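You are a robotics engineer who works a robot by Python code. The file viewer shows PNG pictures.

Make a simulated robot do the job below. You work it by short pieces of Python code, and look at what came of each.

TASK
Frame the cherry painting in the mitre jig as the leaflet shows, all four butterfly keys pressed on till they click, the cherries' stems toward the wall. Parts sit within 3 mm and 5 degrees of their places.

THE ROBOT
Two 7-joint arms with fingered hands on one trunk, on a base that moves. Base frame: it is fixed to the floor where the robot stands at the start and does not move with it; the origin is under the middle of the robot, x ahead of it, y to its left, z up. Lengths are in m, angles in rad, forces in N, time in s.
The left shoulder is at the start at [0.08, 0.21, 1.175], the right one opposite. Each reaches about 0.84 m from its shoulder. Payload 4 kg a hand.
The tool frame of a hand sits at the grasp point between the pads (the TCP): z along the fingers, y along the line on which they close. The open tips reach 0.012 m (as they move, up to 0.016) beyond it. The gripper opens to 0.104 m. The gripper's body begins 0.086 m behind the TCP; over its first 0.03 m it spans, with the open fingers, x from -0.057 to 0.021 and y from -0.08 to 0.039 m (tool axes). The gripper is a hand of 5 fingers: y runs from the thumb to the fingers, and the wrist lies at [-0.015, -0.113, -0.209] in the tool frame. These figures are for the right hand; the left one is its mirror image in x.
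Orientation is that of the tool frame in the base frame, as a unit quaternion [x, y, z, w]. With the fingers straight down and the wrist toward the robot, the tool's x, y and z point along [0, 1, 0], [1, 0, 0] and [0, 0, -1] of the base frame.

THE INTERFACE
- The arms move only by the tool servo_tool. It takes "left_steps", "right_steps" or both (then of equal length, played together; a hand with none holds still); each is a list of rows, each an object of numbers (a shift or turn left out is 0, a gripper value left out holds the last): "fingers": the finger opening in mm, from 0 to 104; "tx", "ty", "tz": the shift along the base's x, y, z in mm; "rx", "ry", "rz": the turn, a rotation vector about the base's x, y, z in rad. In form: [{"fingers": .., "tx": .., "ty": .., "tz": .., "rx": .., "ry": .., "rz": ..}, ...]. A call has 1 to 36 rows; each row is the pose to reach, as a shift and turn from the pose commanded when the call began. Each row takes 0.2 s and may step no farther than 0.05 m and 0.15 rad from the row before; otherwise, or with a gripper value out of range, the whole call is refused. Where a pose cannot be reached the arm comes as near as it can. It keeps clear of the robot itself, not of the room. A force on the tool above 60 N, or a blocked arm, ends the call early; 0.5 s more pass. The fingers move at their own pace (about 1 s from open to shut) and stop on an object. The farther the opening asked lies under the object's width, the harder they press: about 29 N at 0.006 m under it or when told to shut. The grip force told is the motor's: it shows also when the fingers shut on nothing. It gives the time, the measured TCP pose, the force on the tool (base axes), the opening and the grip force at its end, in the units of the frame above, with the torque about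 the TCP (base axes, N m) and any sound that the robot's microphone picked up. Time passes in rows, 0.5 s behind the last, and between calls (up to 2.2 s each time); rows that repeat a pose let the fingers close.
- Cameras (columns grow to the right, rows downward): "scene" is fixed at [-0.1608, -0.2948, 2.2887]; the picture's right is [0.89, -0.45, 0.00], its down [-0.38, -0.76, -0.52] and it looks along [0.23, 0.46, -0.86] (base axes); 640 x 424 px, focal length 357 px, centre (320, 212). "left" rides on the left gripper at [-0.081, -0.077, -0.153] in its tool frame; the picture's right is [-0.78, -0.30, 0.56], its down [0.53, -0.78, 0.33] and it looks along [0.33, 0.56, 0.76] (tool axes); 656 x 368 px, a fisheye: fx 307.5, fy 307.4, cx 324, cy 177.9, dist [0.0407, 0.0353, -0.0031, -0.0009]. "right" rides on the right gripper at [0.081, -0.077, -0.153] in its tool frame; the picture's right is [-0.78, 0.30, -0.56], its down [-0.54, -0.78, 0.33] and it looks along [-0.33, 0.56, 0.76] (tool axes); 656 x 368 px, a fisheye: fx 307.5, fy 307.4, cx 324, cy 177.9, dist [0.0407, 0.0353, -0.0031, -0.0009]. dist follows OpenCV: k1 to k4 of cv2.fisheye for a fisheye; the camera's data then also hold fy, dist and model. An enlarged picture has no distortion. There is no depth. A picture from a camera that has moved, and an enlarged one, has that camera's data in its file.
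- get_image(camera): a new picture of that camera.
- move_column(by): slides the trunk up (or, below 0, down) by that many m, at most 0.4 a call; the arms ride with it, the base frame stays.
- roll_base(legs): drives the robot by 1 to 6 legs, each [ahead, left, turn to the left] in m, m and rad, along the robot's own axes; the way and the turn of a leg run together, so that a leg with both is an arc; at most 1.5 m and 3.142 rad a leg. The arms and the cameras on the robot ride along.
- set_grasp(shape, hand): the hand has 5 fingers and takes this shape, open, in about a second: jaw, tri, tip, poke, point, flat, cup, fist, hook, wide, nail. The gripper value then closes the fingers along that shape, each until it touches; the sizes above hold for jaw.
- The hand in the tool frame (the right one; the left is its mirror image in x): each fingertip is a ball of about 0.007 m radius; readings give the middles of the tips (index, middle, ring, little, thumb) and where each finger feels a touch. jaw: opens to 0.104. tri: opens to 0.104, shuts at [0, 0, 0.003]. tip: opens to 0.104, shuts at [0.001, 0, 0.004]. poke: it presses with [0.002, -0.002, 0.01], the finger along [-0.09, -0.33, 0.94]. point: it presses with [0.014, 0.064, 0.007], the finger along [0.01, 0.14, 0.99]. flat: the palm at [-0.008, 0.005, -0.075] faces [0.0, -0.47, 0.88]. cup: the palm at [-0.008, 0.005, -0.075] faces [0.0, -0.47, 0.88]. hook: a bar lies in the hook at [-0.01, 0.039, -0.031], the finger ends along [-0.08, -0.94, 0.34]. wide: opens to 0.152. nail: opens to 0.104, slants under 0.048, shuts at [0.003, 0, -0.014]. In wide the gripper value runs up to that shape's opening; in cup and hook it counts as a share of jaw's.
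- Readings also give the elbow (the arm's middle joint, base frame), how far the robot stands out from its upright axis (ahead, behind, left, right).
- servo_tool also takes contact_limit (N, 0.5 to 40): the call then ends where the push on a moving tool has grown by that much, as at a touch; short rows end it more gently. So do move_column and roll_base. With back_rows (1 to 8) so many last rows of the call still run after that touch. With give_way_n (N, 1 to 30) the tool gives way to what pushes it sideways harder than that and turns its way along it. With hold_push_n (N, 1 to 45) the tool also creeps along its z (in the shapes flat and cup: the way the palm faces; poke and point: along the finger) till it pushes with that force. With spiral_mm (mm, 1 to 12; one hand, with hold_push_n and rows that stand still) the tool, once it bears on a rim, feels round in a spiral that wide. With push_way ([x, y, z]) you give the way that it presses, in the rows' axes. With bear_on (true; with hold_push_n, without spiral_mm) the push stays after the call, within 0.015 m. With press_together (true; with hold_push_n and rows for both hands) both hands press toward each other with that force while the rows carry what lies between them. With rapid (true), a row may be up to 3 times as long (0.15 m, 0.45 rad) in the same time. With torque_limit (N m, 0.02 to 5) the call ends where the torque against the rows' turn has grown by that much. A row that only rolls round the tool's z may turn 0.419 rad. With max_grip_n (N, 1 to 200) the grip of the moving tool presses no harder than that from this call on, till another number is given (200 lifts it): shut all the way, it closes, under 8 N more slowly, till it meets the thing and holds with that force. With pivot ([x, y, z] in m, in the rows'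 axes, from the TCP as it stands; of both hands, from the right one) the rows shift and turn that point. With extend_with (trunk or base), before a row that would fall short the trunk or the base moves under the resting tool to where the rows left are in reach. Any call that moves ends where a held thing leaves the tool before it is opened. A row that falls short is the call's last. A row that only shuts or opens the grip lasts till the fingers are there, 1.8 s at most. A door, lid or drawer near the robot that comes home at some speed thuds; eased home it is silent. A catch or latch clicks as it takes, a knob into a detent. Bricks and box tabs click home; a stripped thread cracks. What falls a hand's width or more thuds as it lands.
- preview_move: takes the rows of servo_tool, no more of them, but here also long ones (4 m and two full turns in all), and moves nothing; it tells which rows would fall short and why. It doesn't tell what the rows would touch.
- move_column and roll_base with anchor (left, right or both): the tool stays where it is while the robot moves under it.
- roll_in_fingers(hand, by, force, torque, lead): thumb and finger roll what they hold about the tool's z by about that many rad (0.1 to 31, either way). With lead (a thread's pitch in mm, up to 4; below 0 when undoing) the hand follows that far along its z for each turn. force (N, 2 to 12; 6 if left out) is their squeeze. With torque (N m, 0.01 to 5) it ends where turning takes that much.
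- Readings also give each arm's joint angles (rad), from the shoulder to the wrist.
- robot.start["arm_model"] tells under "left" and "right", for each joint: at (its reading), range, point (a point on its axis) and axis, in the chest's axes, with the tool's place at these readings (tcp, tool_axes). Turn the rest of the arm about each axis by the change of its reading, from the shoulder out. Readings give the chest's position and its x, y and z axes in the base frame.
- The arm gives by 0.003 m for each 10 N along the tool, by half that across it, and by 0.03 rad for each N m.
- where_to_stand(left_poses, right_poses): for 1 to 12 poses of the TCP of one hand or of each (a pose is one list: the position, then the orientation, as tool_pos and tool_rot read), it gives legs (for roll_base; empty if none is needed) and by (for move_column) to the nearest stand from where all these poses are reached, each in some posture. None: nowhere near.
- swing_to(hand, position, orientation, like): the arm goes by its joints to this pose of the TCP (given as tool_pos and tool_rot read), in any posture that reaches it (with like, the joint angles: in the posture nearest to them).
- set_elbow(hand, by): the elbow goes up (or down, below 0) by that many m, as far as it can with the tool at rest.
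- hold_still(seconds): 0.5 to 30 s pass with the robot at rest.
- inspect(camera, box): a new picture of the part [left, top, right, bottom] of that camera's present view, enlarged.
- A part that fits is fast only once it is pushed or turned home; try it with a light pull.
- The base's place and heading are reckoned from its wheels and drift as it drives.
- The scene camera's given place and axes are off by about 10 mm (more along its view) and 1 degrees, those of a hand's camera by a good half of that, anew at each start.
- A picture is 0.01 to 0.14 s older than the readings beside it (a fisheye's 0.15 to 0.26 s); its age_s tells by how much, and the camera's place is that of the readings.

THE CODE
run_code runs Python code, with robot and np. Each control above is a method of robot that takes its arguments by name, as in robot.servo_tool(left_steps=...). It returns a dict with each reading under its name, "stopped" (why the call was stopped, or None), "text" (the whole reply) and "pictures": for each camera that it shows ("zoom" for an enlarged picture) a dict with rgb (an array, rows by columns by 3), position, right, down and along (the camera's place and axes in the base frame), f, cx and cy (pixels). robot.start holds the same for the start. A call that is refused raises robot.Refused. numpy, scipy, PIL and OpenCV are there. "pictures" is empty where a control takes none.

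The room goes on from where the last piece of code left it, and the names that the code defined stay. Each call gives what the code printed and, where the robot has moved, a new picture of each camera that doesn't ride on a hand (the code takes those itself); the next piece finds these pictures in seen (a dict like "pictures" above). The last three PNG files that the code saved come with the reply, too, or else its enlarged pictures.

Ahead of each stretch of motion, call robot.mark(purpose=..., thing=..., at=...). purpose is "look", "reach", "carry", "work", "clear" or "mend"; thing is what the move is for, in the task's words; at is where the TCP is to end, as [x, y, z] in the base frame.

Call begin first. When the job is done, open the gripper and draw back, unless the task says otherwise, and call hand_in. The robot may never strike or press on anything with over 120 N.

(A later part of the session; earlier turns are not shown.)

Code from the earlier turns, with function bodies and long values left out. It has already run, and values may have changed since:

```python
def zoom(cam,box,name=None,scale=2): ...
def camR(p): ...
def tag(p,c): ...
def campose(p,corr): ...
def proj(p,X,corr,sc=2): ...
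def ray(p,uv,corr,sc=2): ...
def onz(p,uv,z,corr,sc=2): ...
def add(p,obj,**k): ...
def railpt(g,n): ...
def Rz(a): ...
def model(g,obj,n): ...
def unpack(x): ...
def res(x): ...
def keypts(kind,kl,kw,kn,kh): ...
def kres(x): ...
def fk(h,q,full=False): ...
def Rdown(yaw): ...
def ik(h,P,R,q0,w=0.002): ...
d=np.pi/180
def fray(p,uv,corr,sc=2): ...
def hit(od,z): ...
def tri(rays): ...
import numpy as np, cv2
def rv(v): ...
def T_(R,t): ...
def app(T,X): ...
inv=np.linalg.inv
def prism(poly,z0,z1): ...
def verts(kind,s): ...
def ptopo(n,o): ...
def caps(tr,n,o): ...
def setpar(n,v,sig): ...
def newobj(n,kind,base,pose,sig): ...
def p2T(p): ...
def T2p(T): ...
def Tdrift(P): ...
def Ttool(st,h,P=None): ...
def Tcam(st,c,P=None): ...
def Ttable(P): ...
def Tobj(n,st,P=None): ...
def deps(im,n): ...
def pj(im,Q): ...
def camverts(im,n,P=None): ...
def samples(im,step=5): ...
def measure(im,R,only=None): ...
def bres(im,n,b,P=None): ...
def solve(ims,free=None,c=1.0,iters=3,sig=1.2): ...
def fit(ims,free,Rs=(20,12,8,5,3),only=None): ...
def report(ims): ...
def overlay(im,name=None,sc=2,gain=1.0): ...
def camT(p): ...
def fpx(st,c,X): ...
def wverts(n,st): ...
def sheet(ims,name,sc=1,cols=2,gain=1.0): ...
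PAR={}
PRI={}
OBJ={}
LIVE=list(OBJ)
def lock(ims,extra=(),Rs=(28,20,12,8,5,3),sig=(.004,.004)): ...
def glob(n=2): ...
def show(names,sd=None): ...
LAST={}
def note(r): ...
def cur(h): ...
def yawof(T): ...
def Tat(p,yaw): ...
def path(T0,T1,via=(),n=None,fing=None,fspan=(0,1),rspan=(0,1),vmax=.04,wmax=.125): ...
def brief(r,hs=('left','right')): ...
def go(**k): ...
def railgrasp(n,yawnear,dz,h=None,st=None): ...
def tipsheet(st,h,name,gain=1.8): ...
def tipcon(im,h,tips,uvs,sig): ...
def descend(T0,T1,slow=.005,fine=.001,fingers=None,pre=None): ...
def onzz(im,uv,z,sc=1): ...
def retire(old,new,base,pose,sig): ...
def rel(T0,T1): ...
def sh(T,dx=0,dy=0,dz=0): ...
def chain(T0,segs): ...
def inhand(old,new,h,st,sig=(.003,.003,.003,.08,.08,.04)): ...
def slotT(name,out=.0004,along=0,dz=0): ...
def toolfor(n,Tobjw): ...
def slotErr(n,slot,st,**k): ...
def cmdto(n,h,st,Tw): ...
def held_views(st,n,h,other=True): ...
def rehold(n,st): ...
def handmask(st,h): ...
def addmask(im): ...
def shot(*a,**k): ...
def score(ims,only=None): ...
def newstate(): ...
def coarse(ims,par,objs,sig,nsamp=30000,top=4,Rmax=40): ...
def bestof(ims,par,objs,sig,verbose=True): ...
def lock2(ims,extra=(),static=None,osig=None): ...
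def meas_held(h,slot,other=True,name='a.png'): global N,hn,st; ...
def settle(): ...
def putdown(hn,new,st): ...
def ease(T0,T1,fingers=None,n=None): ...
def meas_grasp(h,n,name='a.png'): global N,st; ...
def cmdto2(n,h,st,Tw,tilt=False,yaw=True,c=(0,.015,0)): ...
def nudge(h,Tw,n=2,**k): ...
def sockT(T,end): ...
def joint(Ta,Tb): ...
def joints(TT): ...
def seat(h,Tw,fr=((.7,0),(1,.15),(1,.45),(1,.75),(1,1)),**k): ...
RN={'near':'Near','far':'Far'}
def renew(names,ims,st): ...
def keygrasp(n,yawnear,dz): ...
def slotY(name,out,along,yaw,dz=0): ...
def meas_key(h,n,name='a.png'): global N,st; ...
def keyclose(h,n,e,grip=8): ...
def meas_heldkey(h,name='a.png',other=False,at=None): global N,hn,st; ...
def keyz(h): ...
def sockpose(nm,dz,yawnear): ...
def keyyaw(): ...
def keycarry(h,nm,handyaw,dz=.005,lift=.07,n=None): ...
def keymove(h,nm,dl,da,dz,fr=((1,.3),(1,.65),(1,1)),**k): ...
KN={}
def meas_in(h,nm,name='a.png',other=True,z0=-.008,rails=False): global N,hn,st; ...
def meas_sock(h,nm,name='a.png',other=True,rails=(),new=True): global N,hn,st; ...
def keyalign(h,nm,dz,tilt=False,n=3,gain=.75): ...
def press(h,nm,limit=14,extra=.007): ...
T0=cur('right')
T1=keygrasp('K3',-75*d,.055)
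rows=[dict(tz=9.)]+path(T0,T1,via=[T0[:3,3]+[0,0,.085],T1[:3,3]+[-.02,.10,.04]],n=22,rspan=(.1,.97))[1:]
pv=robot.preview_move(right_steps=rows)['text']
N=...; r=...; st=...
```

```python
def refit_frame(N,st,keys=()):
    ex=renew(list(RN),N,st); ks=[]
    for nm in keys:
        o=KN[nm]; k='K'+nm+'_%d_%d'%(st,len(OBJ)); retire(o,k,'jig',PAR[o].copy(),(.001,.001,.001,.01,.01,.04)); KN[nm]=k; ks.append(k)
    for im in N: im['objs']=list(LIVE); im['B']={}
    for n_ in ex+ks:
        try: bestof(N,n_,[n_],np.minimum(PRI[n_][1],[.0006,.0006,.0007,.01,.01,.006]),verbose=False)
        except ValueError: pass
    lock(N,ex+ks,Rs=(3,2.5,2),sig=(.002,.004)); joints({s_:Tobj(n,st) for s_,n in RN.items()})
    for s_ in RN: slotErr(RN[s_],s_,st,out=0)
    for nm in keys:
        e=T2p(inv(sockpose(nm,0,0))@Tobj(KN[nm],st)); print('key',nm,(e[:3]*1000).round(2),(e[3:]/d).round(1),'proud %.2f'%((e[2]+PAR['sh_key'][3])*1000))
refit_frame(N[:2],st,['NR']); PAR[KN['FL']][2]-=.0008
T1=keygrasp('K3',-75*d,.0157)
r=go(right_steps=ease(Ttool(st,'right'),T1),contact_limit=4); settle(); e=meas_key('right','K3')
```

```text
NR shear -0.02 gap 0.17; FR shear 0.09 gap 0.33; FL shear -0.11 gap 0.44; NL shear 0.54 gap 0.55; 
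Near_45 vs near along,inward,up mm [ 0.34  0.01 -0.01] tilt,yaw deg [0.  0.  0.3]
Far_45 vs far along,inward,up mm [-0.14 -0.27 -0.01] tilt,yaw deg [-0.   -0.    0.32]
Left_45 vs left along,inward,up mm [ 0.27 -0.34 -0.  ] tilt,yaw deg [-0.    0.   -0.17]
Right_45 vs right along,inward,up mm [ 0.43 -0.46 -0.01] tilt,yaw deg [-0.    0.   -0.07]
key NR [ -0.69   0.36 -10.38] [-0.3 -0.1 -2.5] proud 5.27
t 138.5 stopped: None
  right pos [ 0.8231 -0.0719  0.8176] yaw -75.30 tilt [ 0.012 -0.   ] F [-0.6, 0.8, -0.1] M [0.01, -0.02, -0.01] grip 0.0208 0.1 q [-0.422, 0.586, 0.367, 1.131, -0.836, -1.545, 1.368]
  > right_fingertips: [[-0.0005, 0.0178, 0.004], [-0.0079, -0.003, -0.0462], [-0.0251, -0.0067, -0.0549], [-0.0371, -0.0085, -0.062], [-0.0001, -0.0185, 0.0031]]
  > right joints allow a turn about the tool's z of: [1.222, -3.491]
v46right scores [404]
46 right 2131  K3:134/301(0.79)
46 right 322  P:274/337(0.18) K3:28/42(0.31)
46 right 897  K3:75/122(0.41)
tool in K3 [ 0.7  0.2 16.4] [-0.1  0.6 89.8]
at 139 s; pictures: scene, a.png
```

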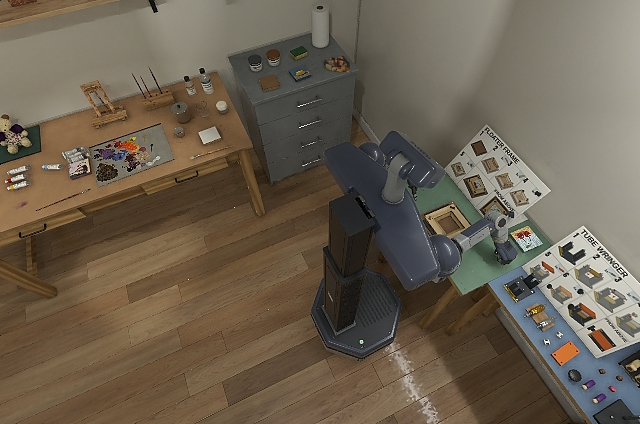

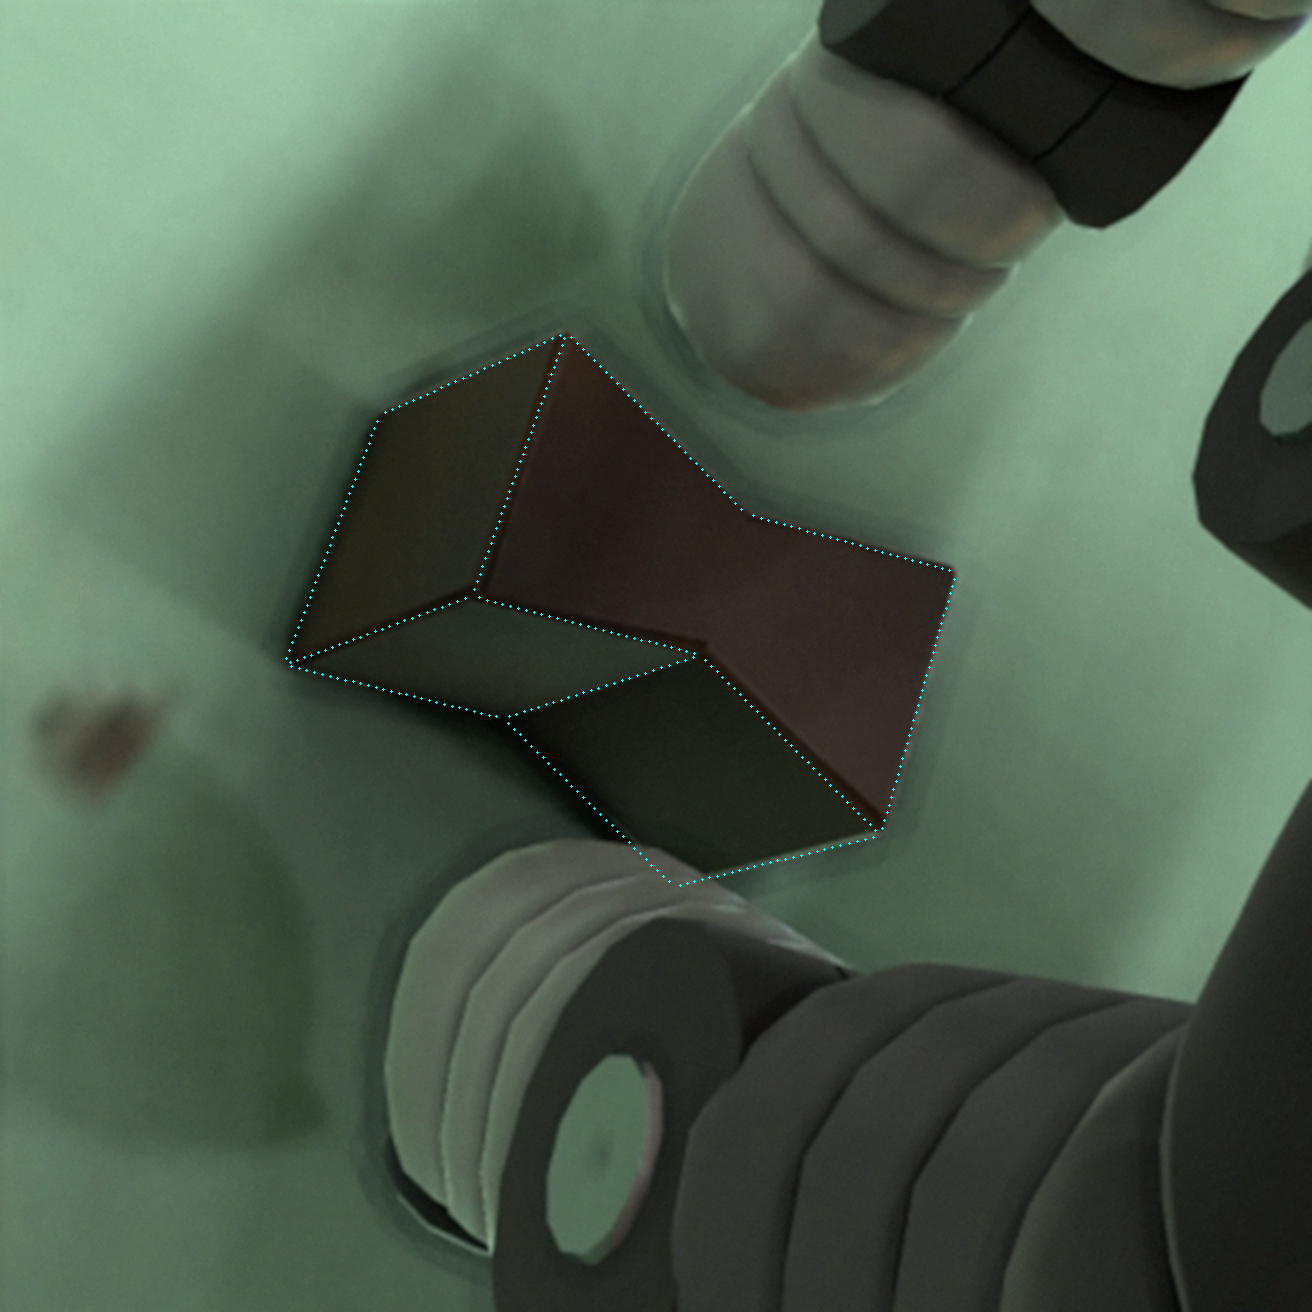

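```python
hn=keyclose('right','K3',e); meas_heldkey('right'); keyz('right'); ZH=PAR[hn][2]
keycarry('right','FR',-47*d,dz=.0035); e=meas_sock('right','FR',other=True,rails=['far','right']); report(N)
```

```text
shift [ 0.7786  0.     -0.9159]
t 140.9 stopped: None
  right pos [ 0.8239 -0.0733  0.8173] yaw -75.30 tilt [ 0.012 -0.   ] F [-0.1, 0.3, -0.1] M [0.02, 0.01, 0.02] grip 0.0061 7.5 q [-0.419, 0.588, 0.368, 1.126, -0.838, -1.539, 1.37]
  > left_mean force: [-0.2, 0.26, 0.03]
  > right_mean force: [-0.09, -0.23, 0.0]
  > right_fingertips: [[0.0015, 0.008, 0.0035], [-0.0082, -0.0026, -0.052], [-0.0251, -0.0079, -0.0594], [-0.0356, -0.0081, -0.0672], [0.0006, -0.0094, 0.0018]]
  > right_touch: [[0.0008, 0.0044, 0.0047], -, -, -, [0.0008, -0.0038, 0.0019]]
  > right joints allow a turn about the tool's z of: [1.222, -3.491]
v47right scores [252]
K3h_47 scores [74, 78, 73, 78]
47 right 2259  K3h_47:79/323(0.23)
47 right 954  K3h_47:29/133(0.37)
47 right 322  K3h_47:12/42(0.29) P:275/340(0.15)
K3h_47 in hand [ -2.09   0.38 -14.2 ] [ -1.4   1.4 -84. ]
K3h_47 in hand [ -1.76  -0.01 -15.04] [ -1.2   1.8 -84. ]
8 [0.7846 0.1024 0.8515] -53.1400945331024 every row is in reach
right fingertips at the last pose, as 
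t 143.7 stopped: None
  right pos [0.7884 0.1062 0.8499] yaw -52.91 tilt [0.013 0.   ] F [0.5, 0.3, -0.3] M [0.02, 0.01, 0.0] grip 0.0059 8.2 q [-0.733, 0.571, 0.213, 1.241, -0.766, -1.667, 1.337]
  > right_fingertips: [[0.0015, 0.008, 0.0035], [-0.0077, -0.0023, -0.0596], [-0.0244, -0.0049, -0.0653], [-0.037, -0.0063, -0.0713], [0.0006, -0.0094, 0.0018]]
  > right_touch: [[0.001, 0.0037, 0.0041], -, -, -, [0.0007, -0.0037, 0.0028]]
  > right joints allow a turn about the tool's z of: [1.571, -3.84]
v48left scores [910]
v48right scores [1165]
K3h_48_79 scores [148, 141]
NR shear -0.05 gap 0.19; FR shear 0.18 gap 0.41; FL shear 0.04 gap 0.50; NL shear 0.54 gap 0.55; 
K3h_48_79 in hand [ -2.36   0.6  -14.35] [ -1.2   3.2 -86.2] tool [0.7872 0.1048 0.85  ]
key vs FR long,across,up [-4.13 -0.47  2.71] tilt,yaw [-2.9 -0.5 -2. ]
48 right 2131  Far_48:40/202(1.41) Right_48:31/158(0.23) J:104/180(0.28) K3h_48_79:80/308(0.31)
48 right 899  Far_48:195/344(0.58) Right_48:178/305(0.30) J:258/374(0.56) K3h_48_79:27/126(0.26)
48 right 374  Left_45:215/277(0.33) Far_48:348/384(0.60) Right_48:157/261(0.27) Near_45:263/281(0.27) J:348/476(0.37) KFL_44:41/72(0.95) KNR_45_76:21/40(0.78) K3h_48_79:12/46(0.31)
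48 left 2447  Far_48:184/307(0.41) Right_48:189/257(0.47) P:99/181(0.21) K3h_48_79:85/170(0.41)
48 left 966  Left_45:101/216(0.19) Far_48:87/212(0.20) Right_48:188/273(0.21) Near_45:198/216(0.11) J:223/543(0.26) P:44/87(0.13) KNR_45_76:30/36(0.11) K3h_48_79:43/65(0.31)
at 144 s; pictures: scene, a.png
```

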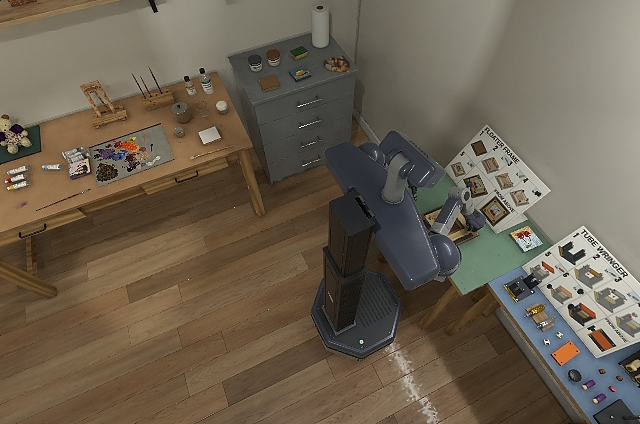

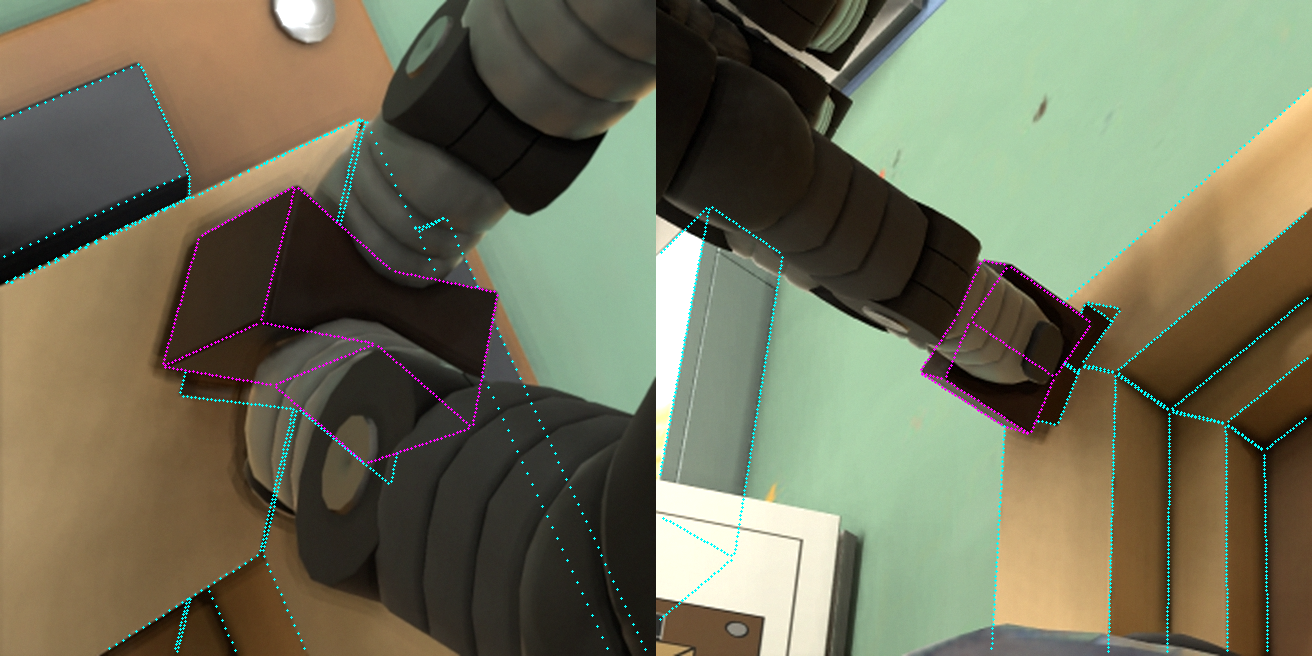

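```python
import inspect as _i
robot.mark(purpose='carry',thing='butterfly key',at=list(map(float,sockpose('FR',0,0)[:3,3]+[0,0,.012])))
keyalign('right','FR',.001,gain=.85)
e=meas_sock('right','FR',other=True,rails=['far','right'])
```

```text
t 144.8 stopped: None
  right pos [0.784  0.1029 0.8491] yaw -51.10 tilt [ 0.011 -0.002] F [0.4, 0.4, 0.5] M [-0.04, -0.02, 0.0] grip 0.0059 8.2 q [-0.731, 0.545, 0.209, 1.276, -0.756, -1.656, 1.302]
  > right_fingertips: [[0.0015, 0.008, 0.0035], [-0.0077, -0.0023, -0.0596], [-0.0244, -0.0049, -0.0653], [-0.037, -0.0063, -0.0713], [0.0006, -0.0094, 0.0018]]
  > right_touch: [[0.0011, 0.0029, 0.0037], -, -, -, [0.0001, -0.0032, 0.0025]]
  > right joints allow a turn about the tool's z of: [1.745, -4.014]
v49left scores [910]
v49right scores [1193]
K3h_49_82 scores [170, 162, 162]
NR shear -0.09 gap 0.18; FR shear 0.07 gap 0.45; FL shear -0.07 gap 0.39; NL shear 0.54 gap 0.55; 
K3h_49_82 in hand [ -2.37   0.58 -14.45] [ -1.    3.7 -86.4] tool [0.7839 0.1019 0.8493]
key vs FR long,across,up [ 0.42 -0.63  1.9 ] tilt,yaw [-3.3 -0.6 -0.4]
at 145 s; pictures: scene, a.png
```

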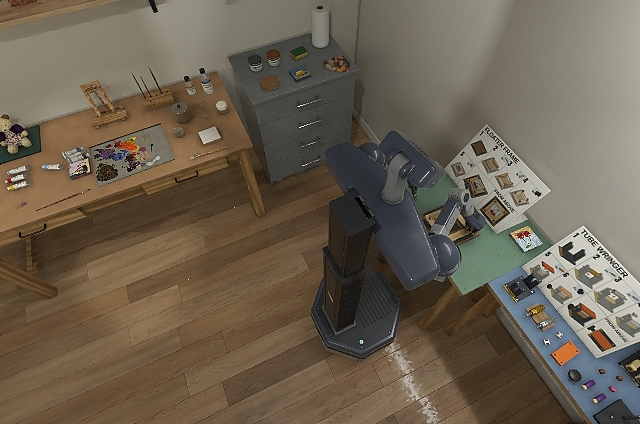

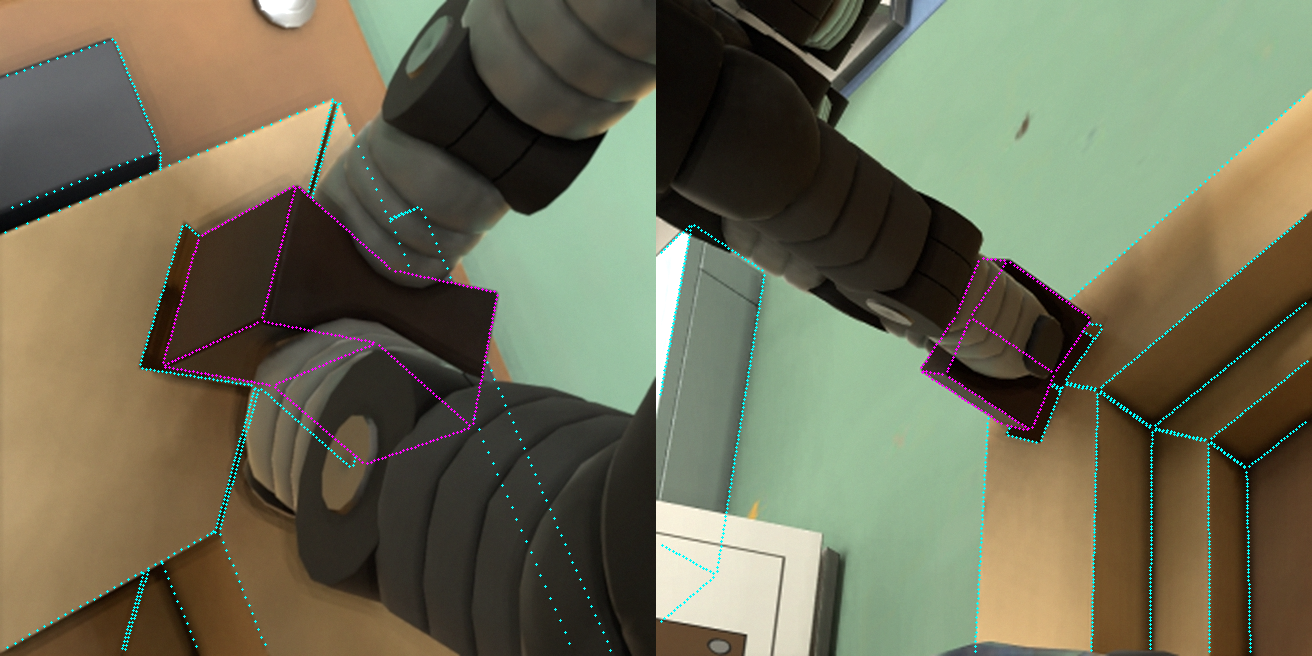

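```python
keymove('right','FR',-.3,.45,-3.2,contact_limit=4)
e=meas_sock('right','FR',other=True)
```

```text
t 146.3 stopped: None
  right pos [0.7842 0.1022 0.8464] yaw -51.10 tilt [ 0.009 -0.001] F [0.4, -0.1, -0.6] M [0.02, 0.03, 0.02] grip 0.0059 8.3 q [-0.73, 0.543, 0.209, 1.272, -0.756, -1.651, 1.306]
  > right_fingertips: [[0.0015, 0.008, 0.0035], [-0.0077, -0.0023, -0.0596], [-0.0244, -0.0049, -0.0653], [-0.037, -0.0063, -0.0713], [0.0006, -0.0094, 0.0018]]
  > right_touch: [[0.0005, 0.0031, 0.004], -, -, -, [0.0016, -0.0036, 0.0026]]
  > right joints allow a turn about the tool's z of: [1.745, -3.84]
mean F [-0.19, 0.16, 0.35]
v50left scores [893]
v50right scores [1220]
K3h_50_85 scores [136, 122, 129]
K3h_50_85 in hand [ -2.25   0.58 -14.44] [ -0.8   3.1 -85.3] tool [0.7839 0.1015 0.847 ]
key vs FR long,across,up [ 0.66 -0.19 -0.41] tilt,yaw [-2.6 -0.4  0.7]
at 147 s; pictures: scene, a.png
```

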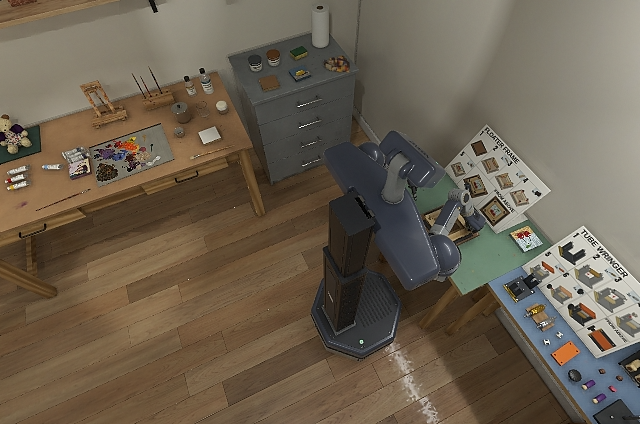

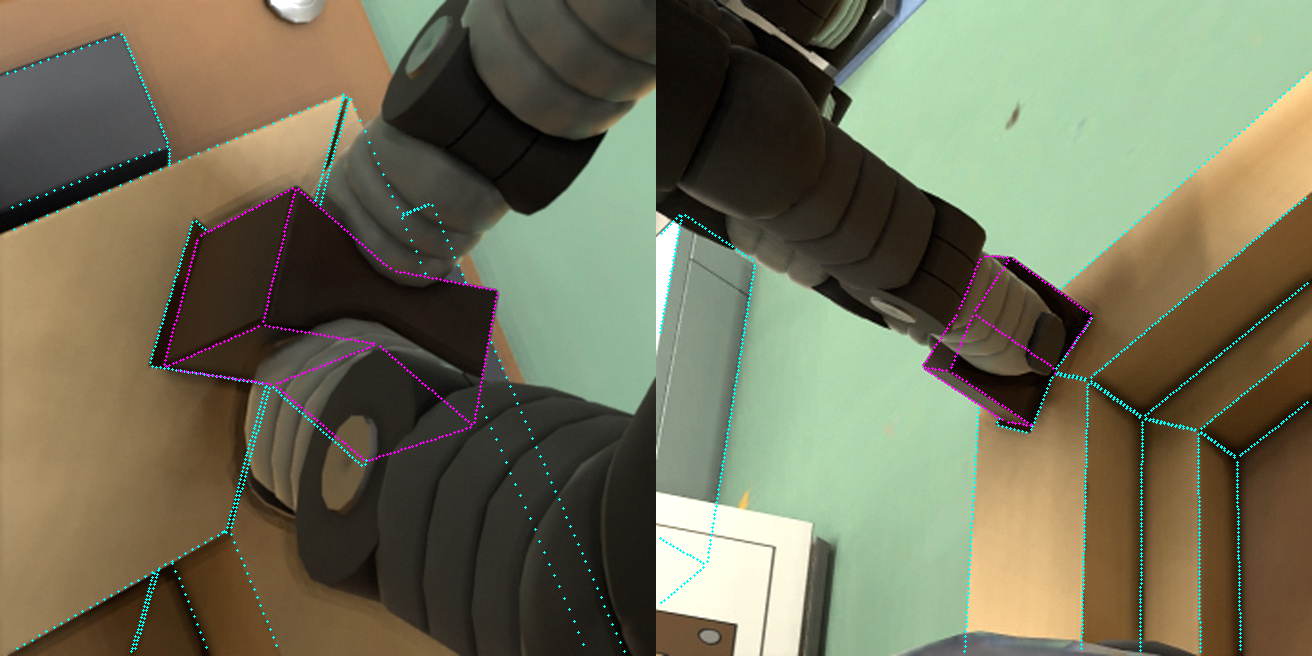

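```python
keymove('right','FR',-.4,.05,-2.8,contact_limit=4)
e=meas_sock('right','FR',other=True)
```

```text
t 147.6 stopped: None
  right pos [0.7844 0.1051 0.8439] yaw -51.21 tilt [ 0.01  -0.003] F [0.3, 0.4, 0.1] M [0.03, -0.01, 0.02] grip 0.0059 8.2 q [-0.73, 0.541, 0.209, 1.265, -0.754, -1.646, 1.312]
  > right_fingertips: [[0.0015, 0.008, 0.0035], [-0.0077, -0.0023, -0.0596], [-0.0244, -0.0049, -0.0653], [-0.037, -0.0063, -0.0713], [0.0006, -0.0094, 0.0018]]
  > right_touch: [[0.0011, 0.0022, 0.0046], -, -, -, [0.0015, -0.0038, 0.0035]]
  > right joints allow a turn about the tool's z of: [1.571, -3.84]
mean F [0.32, -0.71, 0.14]
v51left scores [864]
v51right scores [1204, 1202]
K3h_51_86 scores [105, 103, 94]
K3h_51_86 in hand [ -2.25   0.79 -14.49] [  0.2   3.2 -85.8] tool [0.7838 0.102  0.8447]
key vs FR long,across,up [ 0.21 -0.6  -2.76] tilt,yaw [-2.7  0.6  0.2]
at 148 s; pictures: scene, a.png
```

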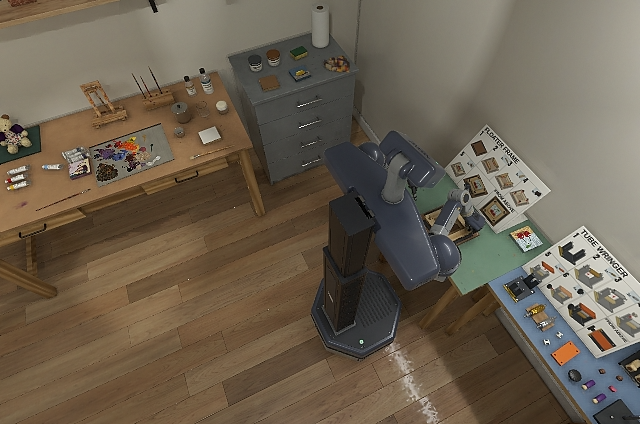

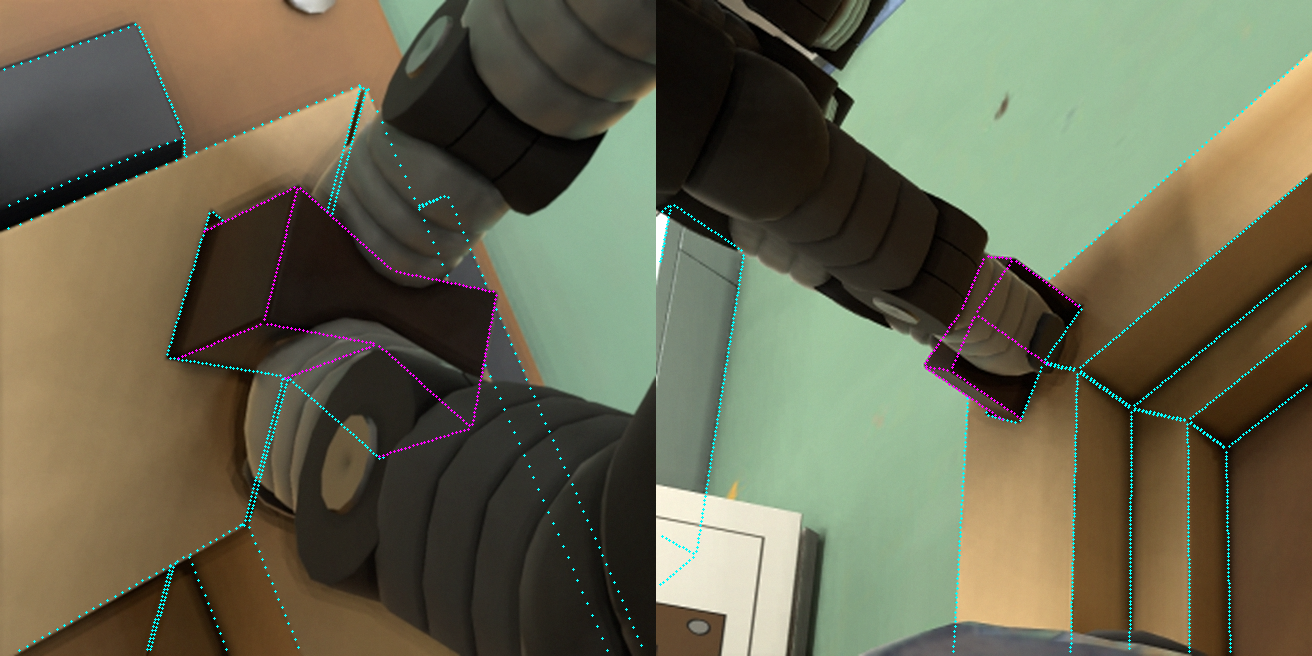

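```python
robot.mark(purpose='work',thing='butterfly key',at=list(map(float,sockpose('FR',0,0)[:3,3]+[0,0,.016])))
r=go(right_steps=[dict(fingers=15.),dict(fingers=15.,tz=5.),dict(fingers=15.,tz=10.),dict(fingers=15.,tz=12.)]); settle()
e=meas_in('right','FR',z0=-.0094)
```

```text
t 150.1 stopped: None
  right pos [0.7848 0.1018 0.8549] yaw -51.10 tilt [ 0.007 -0.002] F [0.2, -0.4, -0.1] M [-0.03, 0.02, -0.01] grip 0.0149 0.0 q [-0.726, 0.552, 0.208, 1.29, -0.757, -1.67, 1.288]
  > right_fingertips: [[0.0003, 0.0141, 0.0038], [-0.0092, -0.0035, -0.047], [-0.0251, -0.0068, -0.0556], [-0.0354, -0.0081, -0.0617], [-0.0003, -0.017, 0.0031]]
  > right joints allow a turn about the tool's z of: [1.745, -4.189]
v52left scores [927]
v52right scores [1396]
KFR_52 scores [144, 126, 135, 123]
key vs FR long,across,up [ 0.25  0.53 -9.32] tilt,yaw [ 1.  -0.5  1.3] stands proud 6.33
at 151 s; pictures: scene, a.png
```

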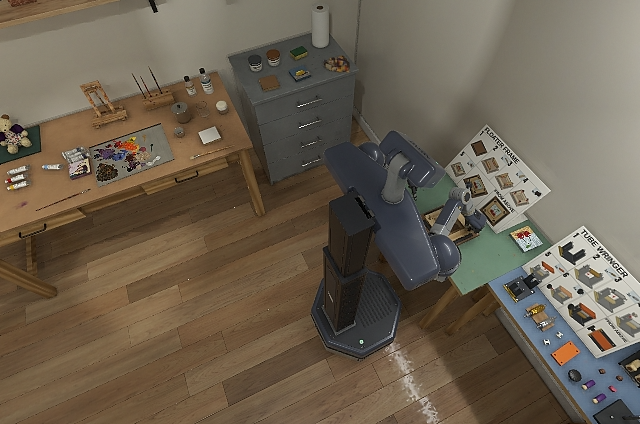

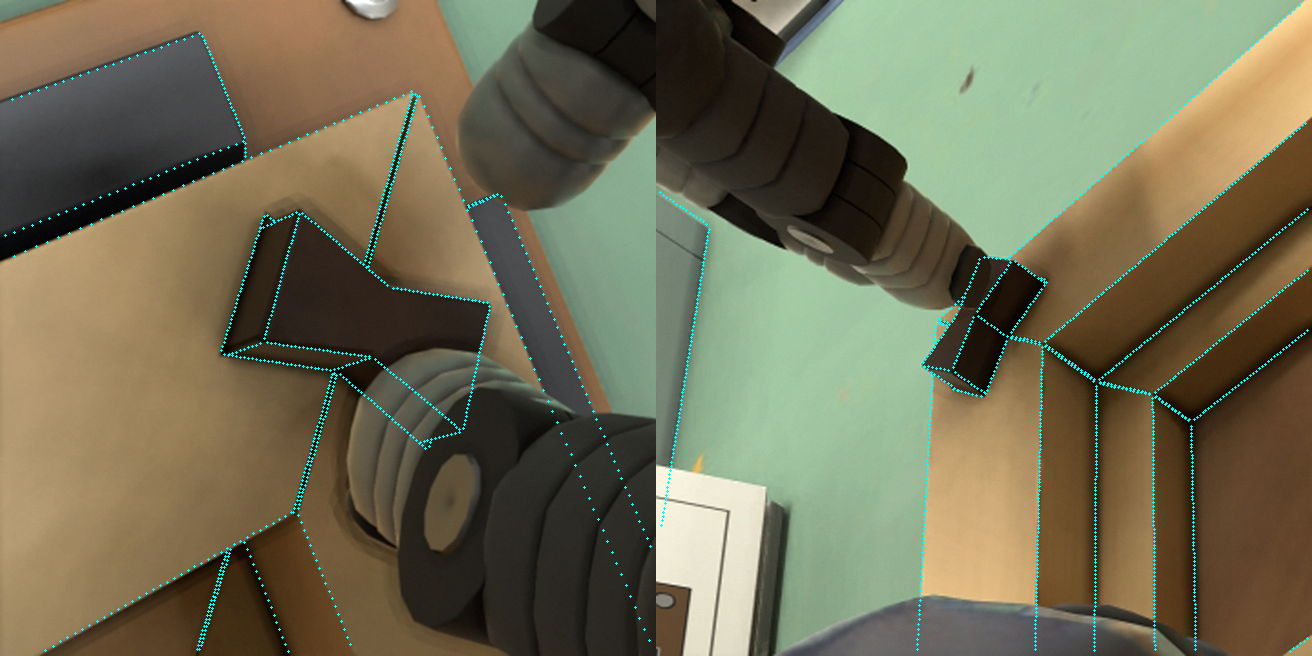

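```python
r=press('right','FR'); settle(); print(LAST['right_mean force'])
e=meas_in('right','FR',z0=-.0106)
```

```text
to contact [ 11.2213 -11.4304  -4.8297]
t 153.1 stopped: None
  right pos [0.795  0.0909 0.8479] yaw -51.10 tilt [0.011 0.004] F [-0.8, -0.8, 7.1] M [0.14, 0.09, 0.03] grip 0.0128 0.2 q [-0.691, 0.555, 0.216, 1.26, -0.75, -1.621, 1.274]
  > right_fingertips: [[0.0003, 0.0141, 0.0038], [-0.0092, -0.0035, -0.047], [-0.0251, -0.0068, -0.0556], [-0.0354, -0.0081, -0.0617], [-0.001, -0.0146, 0.0033]]
  > right_touch: [-, -, -, -, [0.0028, -0.0182, 0.0121]]
  > right joints allow a turn about the tool's z of: [1.571, -3.665]
  > heard: snap
[-0.82, -0.21, 7.13]
v53left scores [957]
v53right scores [1357]
KFR_53 scores [86, 93]
key vs FR long,across,up [ -0.04   0.24 -10.66] tilt,yaw [ 1.1 -0.4  1.3] stands proud 4.99
at 154 s; pictures: scene, a.png
```

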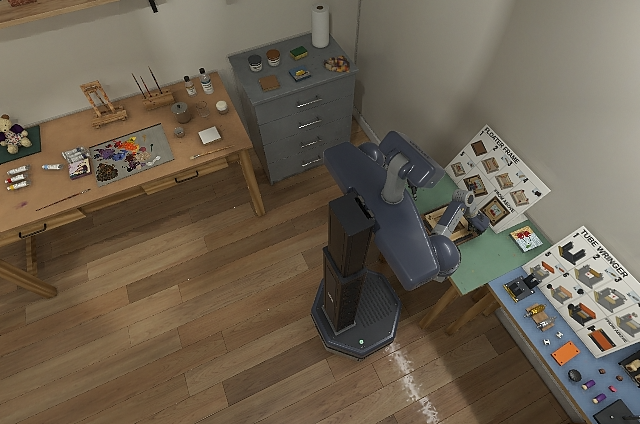

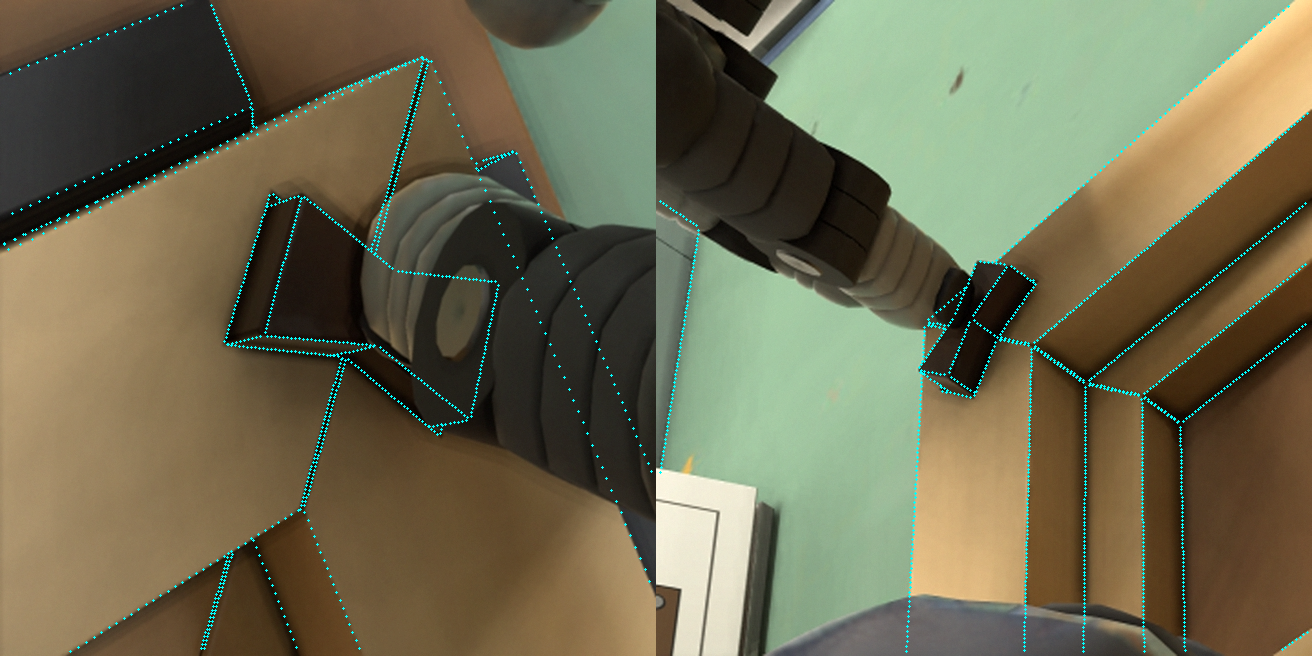

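```python
e=meas_key('left','K4',name='a.png')
print(Tobj('K4',st)[:3,3], keygrasp('K4',-82*d,.0157)[:3,3], yawof(keygrasp('K4',-82*d,.0157))/d, Ttool(st,'left')[:3,3], yawof(Ttool(st,'left'))/d)
print(Tobj('P',st), PAR['sh_rail'], PAR['sh_key'], [k for k in PAR if k.startswith('sh_')], PAR.get('sh_pic'))
from PIL import Image
r=robot.inspect(camera='scene',box=[410,110,640,290]); Image.fromarray(r['pictures']['zoom']['rgb']).save('b.png')
r=robot.get_image(camera='left'); Image.fromarray(r['pictures']['left']['rgb']).save('c.png')
```

```text
v54left scores [259]
54 left 2112  K4:157/236(0.53)
54 left 210  Left_45:16/42(0.25) Far_49:18/43(0.12) Right_49:43/50(0.33) Near_45:29/39(0.25) J:53/110(0.40) P:12/36(0.27) K4:17/26(0.13)
54 left 893  K4:63/97(0.48)
tool in K4 [ 0.2 -1.  58.6] [ 0.3  0.1 90. ]
[0.6383 0.4002 0.8019] [0.6383 0.4002 0.8176] -82.43040339768282 [0.6379 0.4012 0.8605] -82.3853823439311
[[ 0.9971  0.0765  0.0003  0.9918]
 [-0.0765  0.9971  0.0002 -0.0523]
 [-0.0003 -0.0003  1.      0.8019]
 [ 0.      0.      0.      1.    ]] [0.1641 0.0299 0.044  0.0189 0.008  0.0253 0.0039 0.0069 0.0112] [0.0215 0.0124 0.0067 0.0157] ['sh_rail', 'sh_key', 'sh_pic', 'sh_jig'] [0.051  0.0509 0.0187]
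at 154 s; pictures: a.png, b.png, c.png
```

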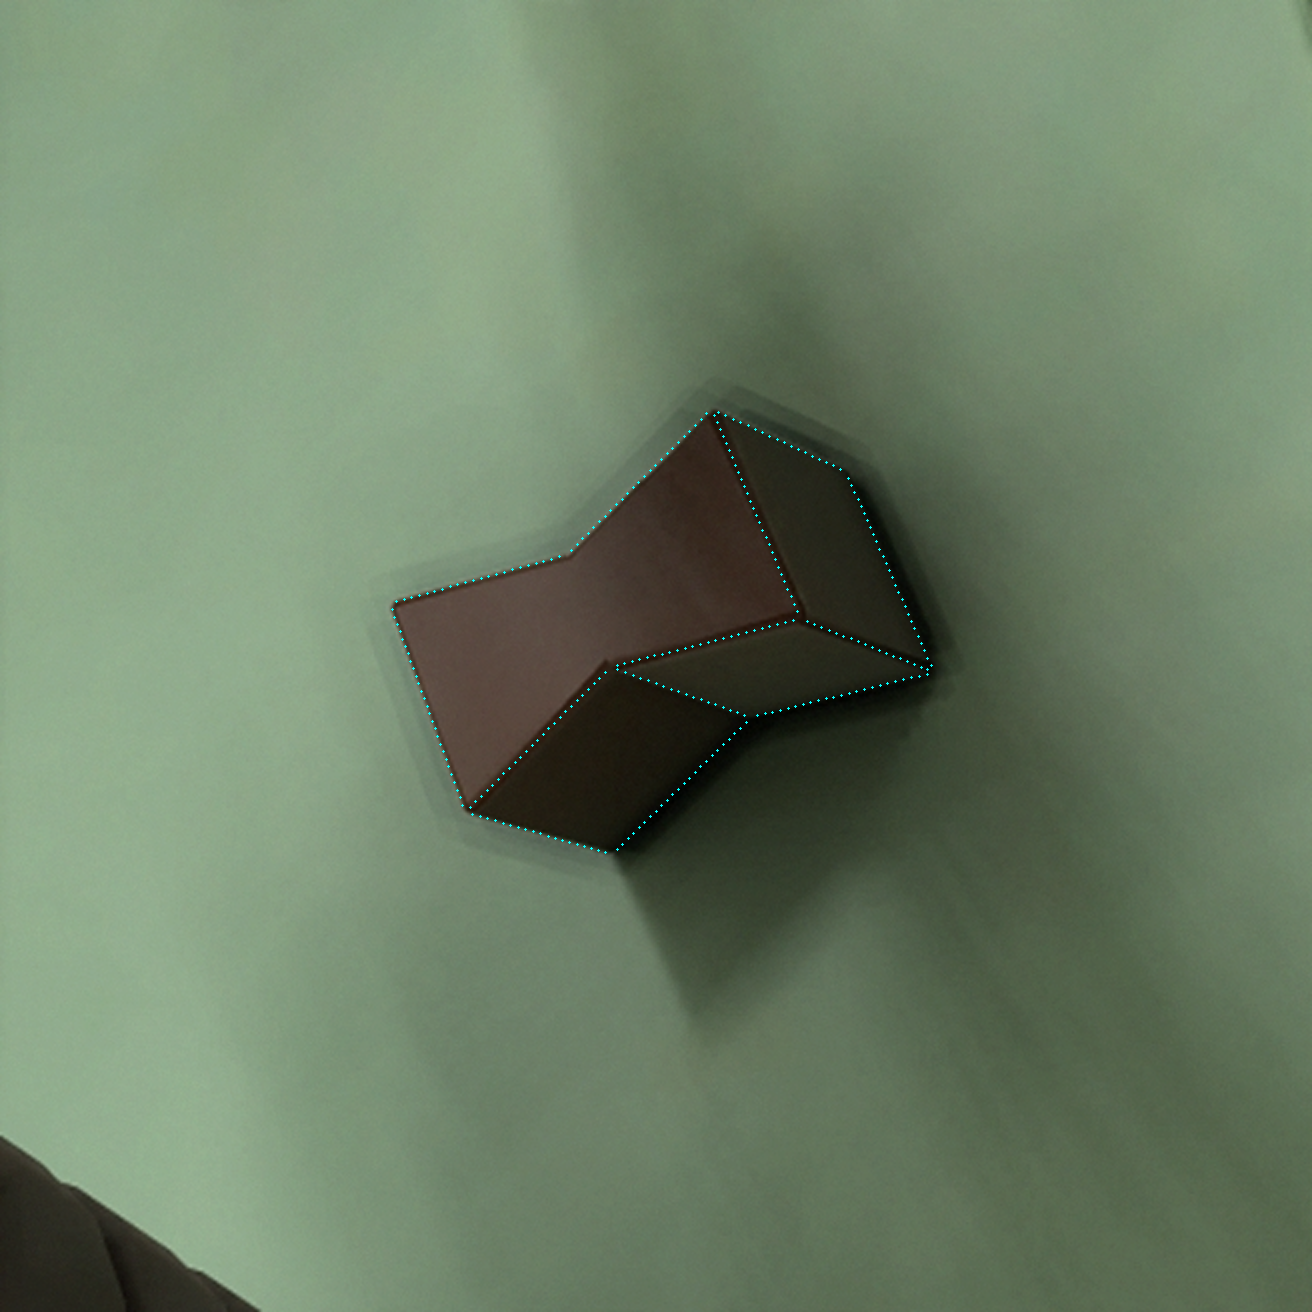

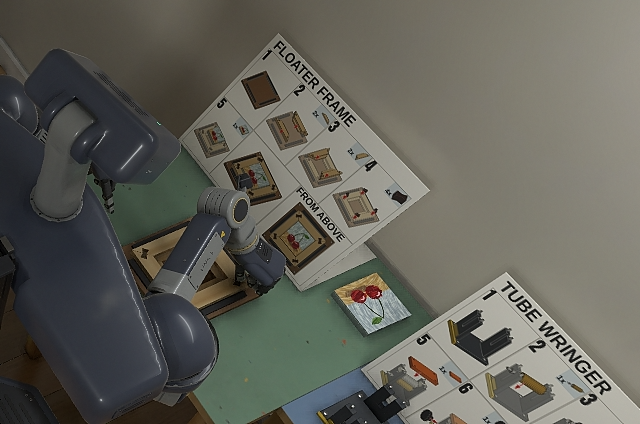

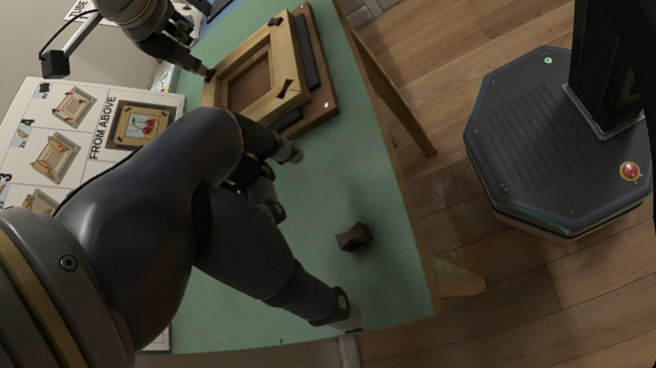

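```python
TR0=Ttool(st,'right'); TR1=Tat([0.925,-0.058,0.885],-4.4*d)
rr=path(TR0,TR1,via=[TR0[:3,3]+[0,0,.05],[0.83,-0.03,0.90]],n=10,rspan=(.15,.95))
rr[0].update(tx=0.,ty=0.,tz=9.)
TL0=Ttool(st,'left'); TL1=keygrasp('K4',-82*d,.0157)
rl=path(TL0,TL1,n=10,fing=(104,22),fspan=(0,.6))
for a in rr: print({k:round(v,2) for k,v in a.items()})
print(robot.preview_move(left_steps=rl,right_steps=rr)['text'][:300])
robot.mark(purpose='reach',thing='butterfly key',at=list(map(float,TL1[:3,3])))
r=go(left_steps=rl,right_steps=rr); settle()
e=meas_key('left','K4')
```

```text
{'tx': 0.0, 'ty': 0.0, 'tz': 9.0, 'rx': -0.0, 'ry': 0.0, 'rz': 0.0}
{'tx': 5.91, 'ty': -16.54, 'tz': 27.28, 'rx': -0.0, 'ry': 0.0, 'rz': 0.03}
{'tx': 14.67, 'ty': -36.45, 'tz': 36.56, 'rx': -0.0, 'ry': 0.0, 'rz': 0.12}
{'tx': 26.88, 'ty': -59.18, 'tz': 41.97, 'rx': -0.0, 'ry': 0.0, 'rz': 0.23}
{'tx': 42.17, 'ty': -82.17, 'tz': 44.42, 'rx': -0.0, 'ry': 0.0, 'rz': 0.35}
{'tx': 60.03, 'ty': -103.37, 'tz': 44.63, 'rx': -0.0, 'ry': 0.0, 'rz': 0.47}
{'tx': 79.51, 'ty': -121.1, 'tz': 43.25, 'rx': -0.01, 'ry': 0.01, 'rz': 0.59}
{'tx': 99.05, 'ty': -134.3, 'tz': 40.98, 'rx': -0.01, 'ry': 0.01, 'rz': 0.69}
{'tx': 116.59, 'ty': -142.86, 'tz': 38.5, 'rx': -0.01, 'ry': 0.01, 'rz': 0.78}
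{'tx': 129.95, 'ty': -147.55, 'tz': 36.44, 'rx': -0.01, 'ry': 0.01, 'rz': 0.82}
every row is in reach
left fingertips at the last pose, as now bent (base frame): [[0.645, 0.342, 0.816], [0.646, 0.405, 0.866], [0.662, 0.411, 0.874], [0.672, 0.413, 0.881], [0.63, 0.459, 0.817]]
right fingertips at the last pose, as now bent (base frame): [[0.939, -0.058, 0.877], [0.92, -0.066, 0.
t 156.2 stopped: None
  left pos [0.6387 0.3995 0.818 ] yaw -82.43 tilt [0.008 0.005] F [0.0, 0.1, -0.3] M [-0.01, 0.01, 0.01] grip 0.0213 0.1 q [0.859, 0.201, -0.435, 1.634, 0.75, -1.918, -1.642]
  right pos [ 0.9279 -0.058   0.8843] yaw -3.97 tilt [-0.003 -0.003] F [-0.1, -0.1, -0.3] M [0.01, 0.0, 0.01] grip 0.0146 0.1 q [-0.15, 0.735, 0.307, 1.121, -0.166, -1.183, -0.079]
  > left_fingertips: [[-0.0004, 0.0167, 0.0042], [0.009, -0.0036, -0.0466], [0.024, -0.0067, -0.0557], [0.0355, -0.007, -0.0621], [-0.0003, -0.0189, 0.0025]]
  > right_fingertips: [[0.0003, 0.0141, 0.0038], [-0.0092, -0.0035, -0.047], [-0.0251, -0.0068, -0.0556], [-0.0354, -0.0081, -0.0617], [-0.0001, -0.0164, 0.0026]]
  > left joints allow a turn about the tool's z of: [2.618, -3.316]
  > right joints allow a turn about the tool's z of: [1.396, -1.396]
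v55left scores [313]
55 left 2159  K4:182/289(0.57)
55 left 210  Left_45:23/49(0.22) Far_49:31/42(0.07) Right_49:49/55(0.25) Near_45:30/45(0.22) J:65/100(0.30) P:12/36(0.41) K4:16/26(0.19)
55 left 909  K4:75/118(0.50)
tool in K4 [-0.8  0.6 16.4] [-0.2  0.2 90. ]
at 157 s; pictures: scene, a.png
```

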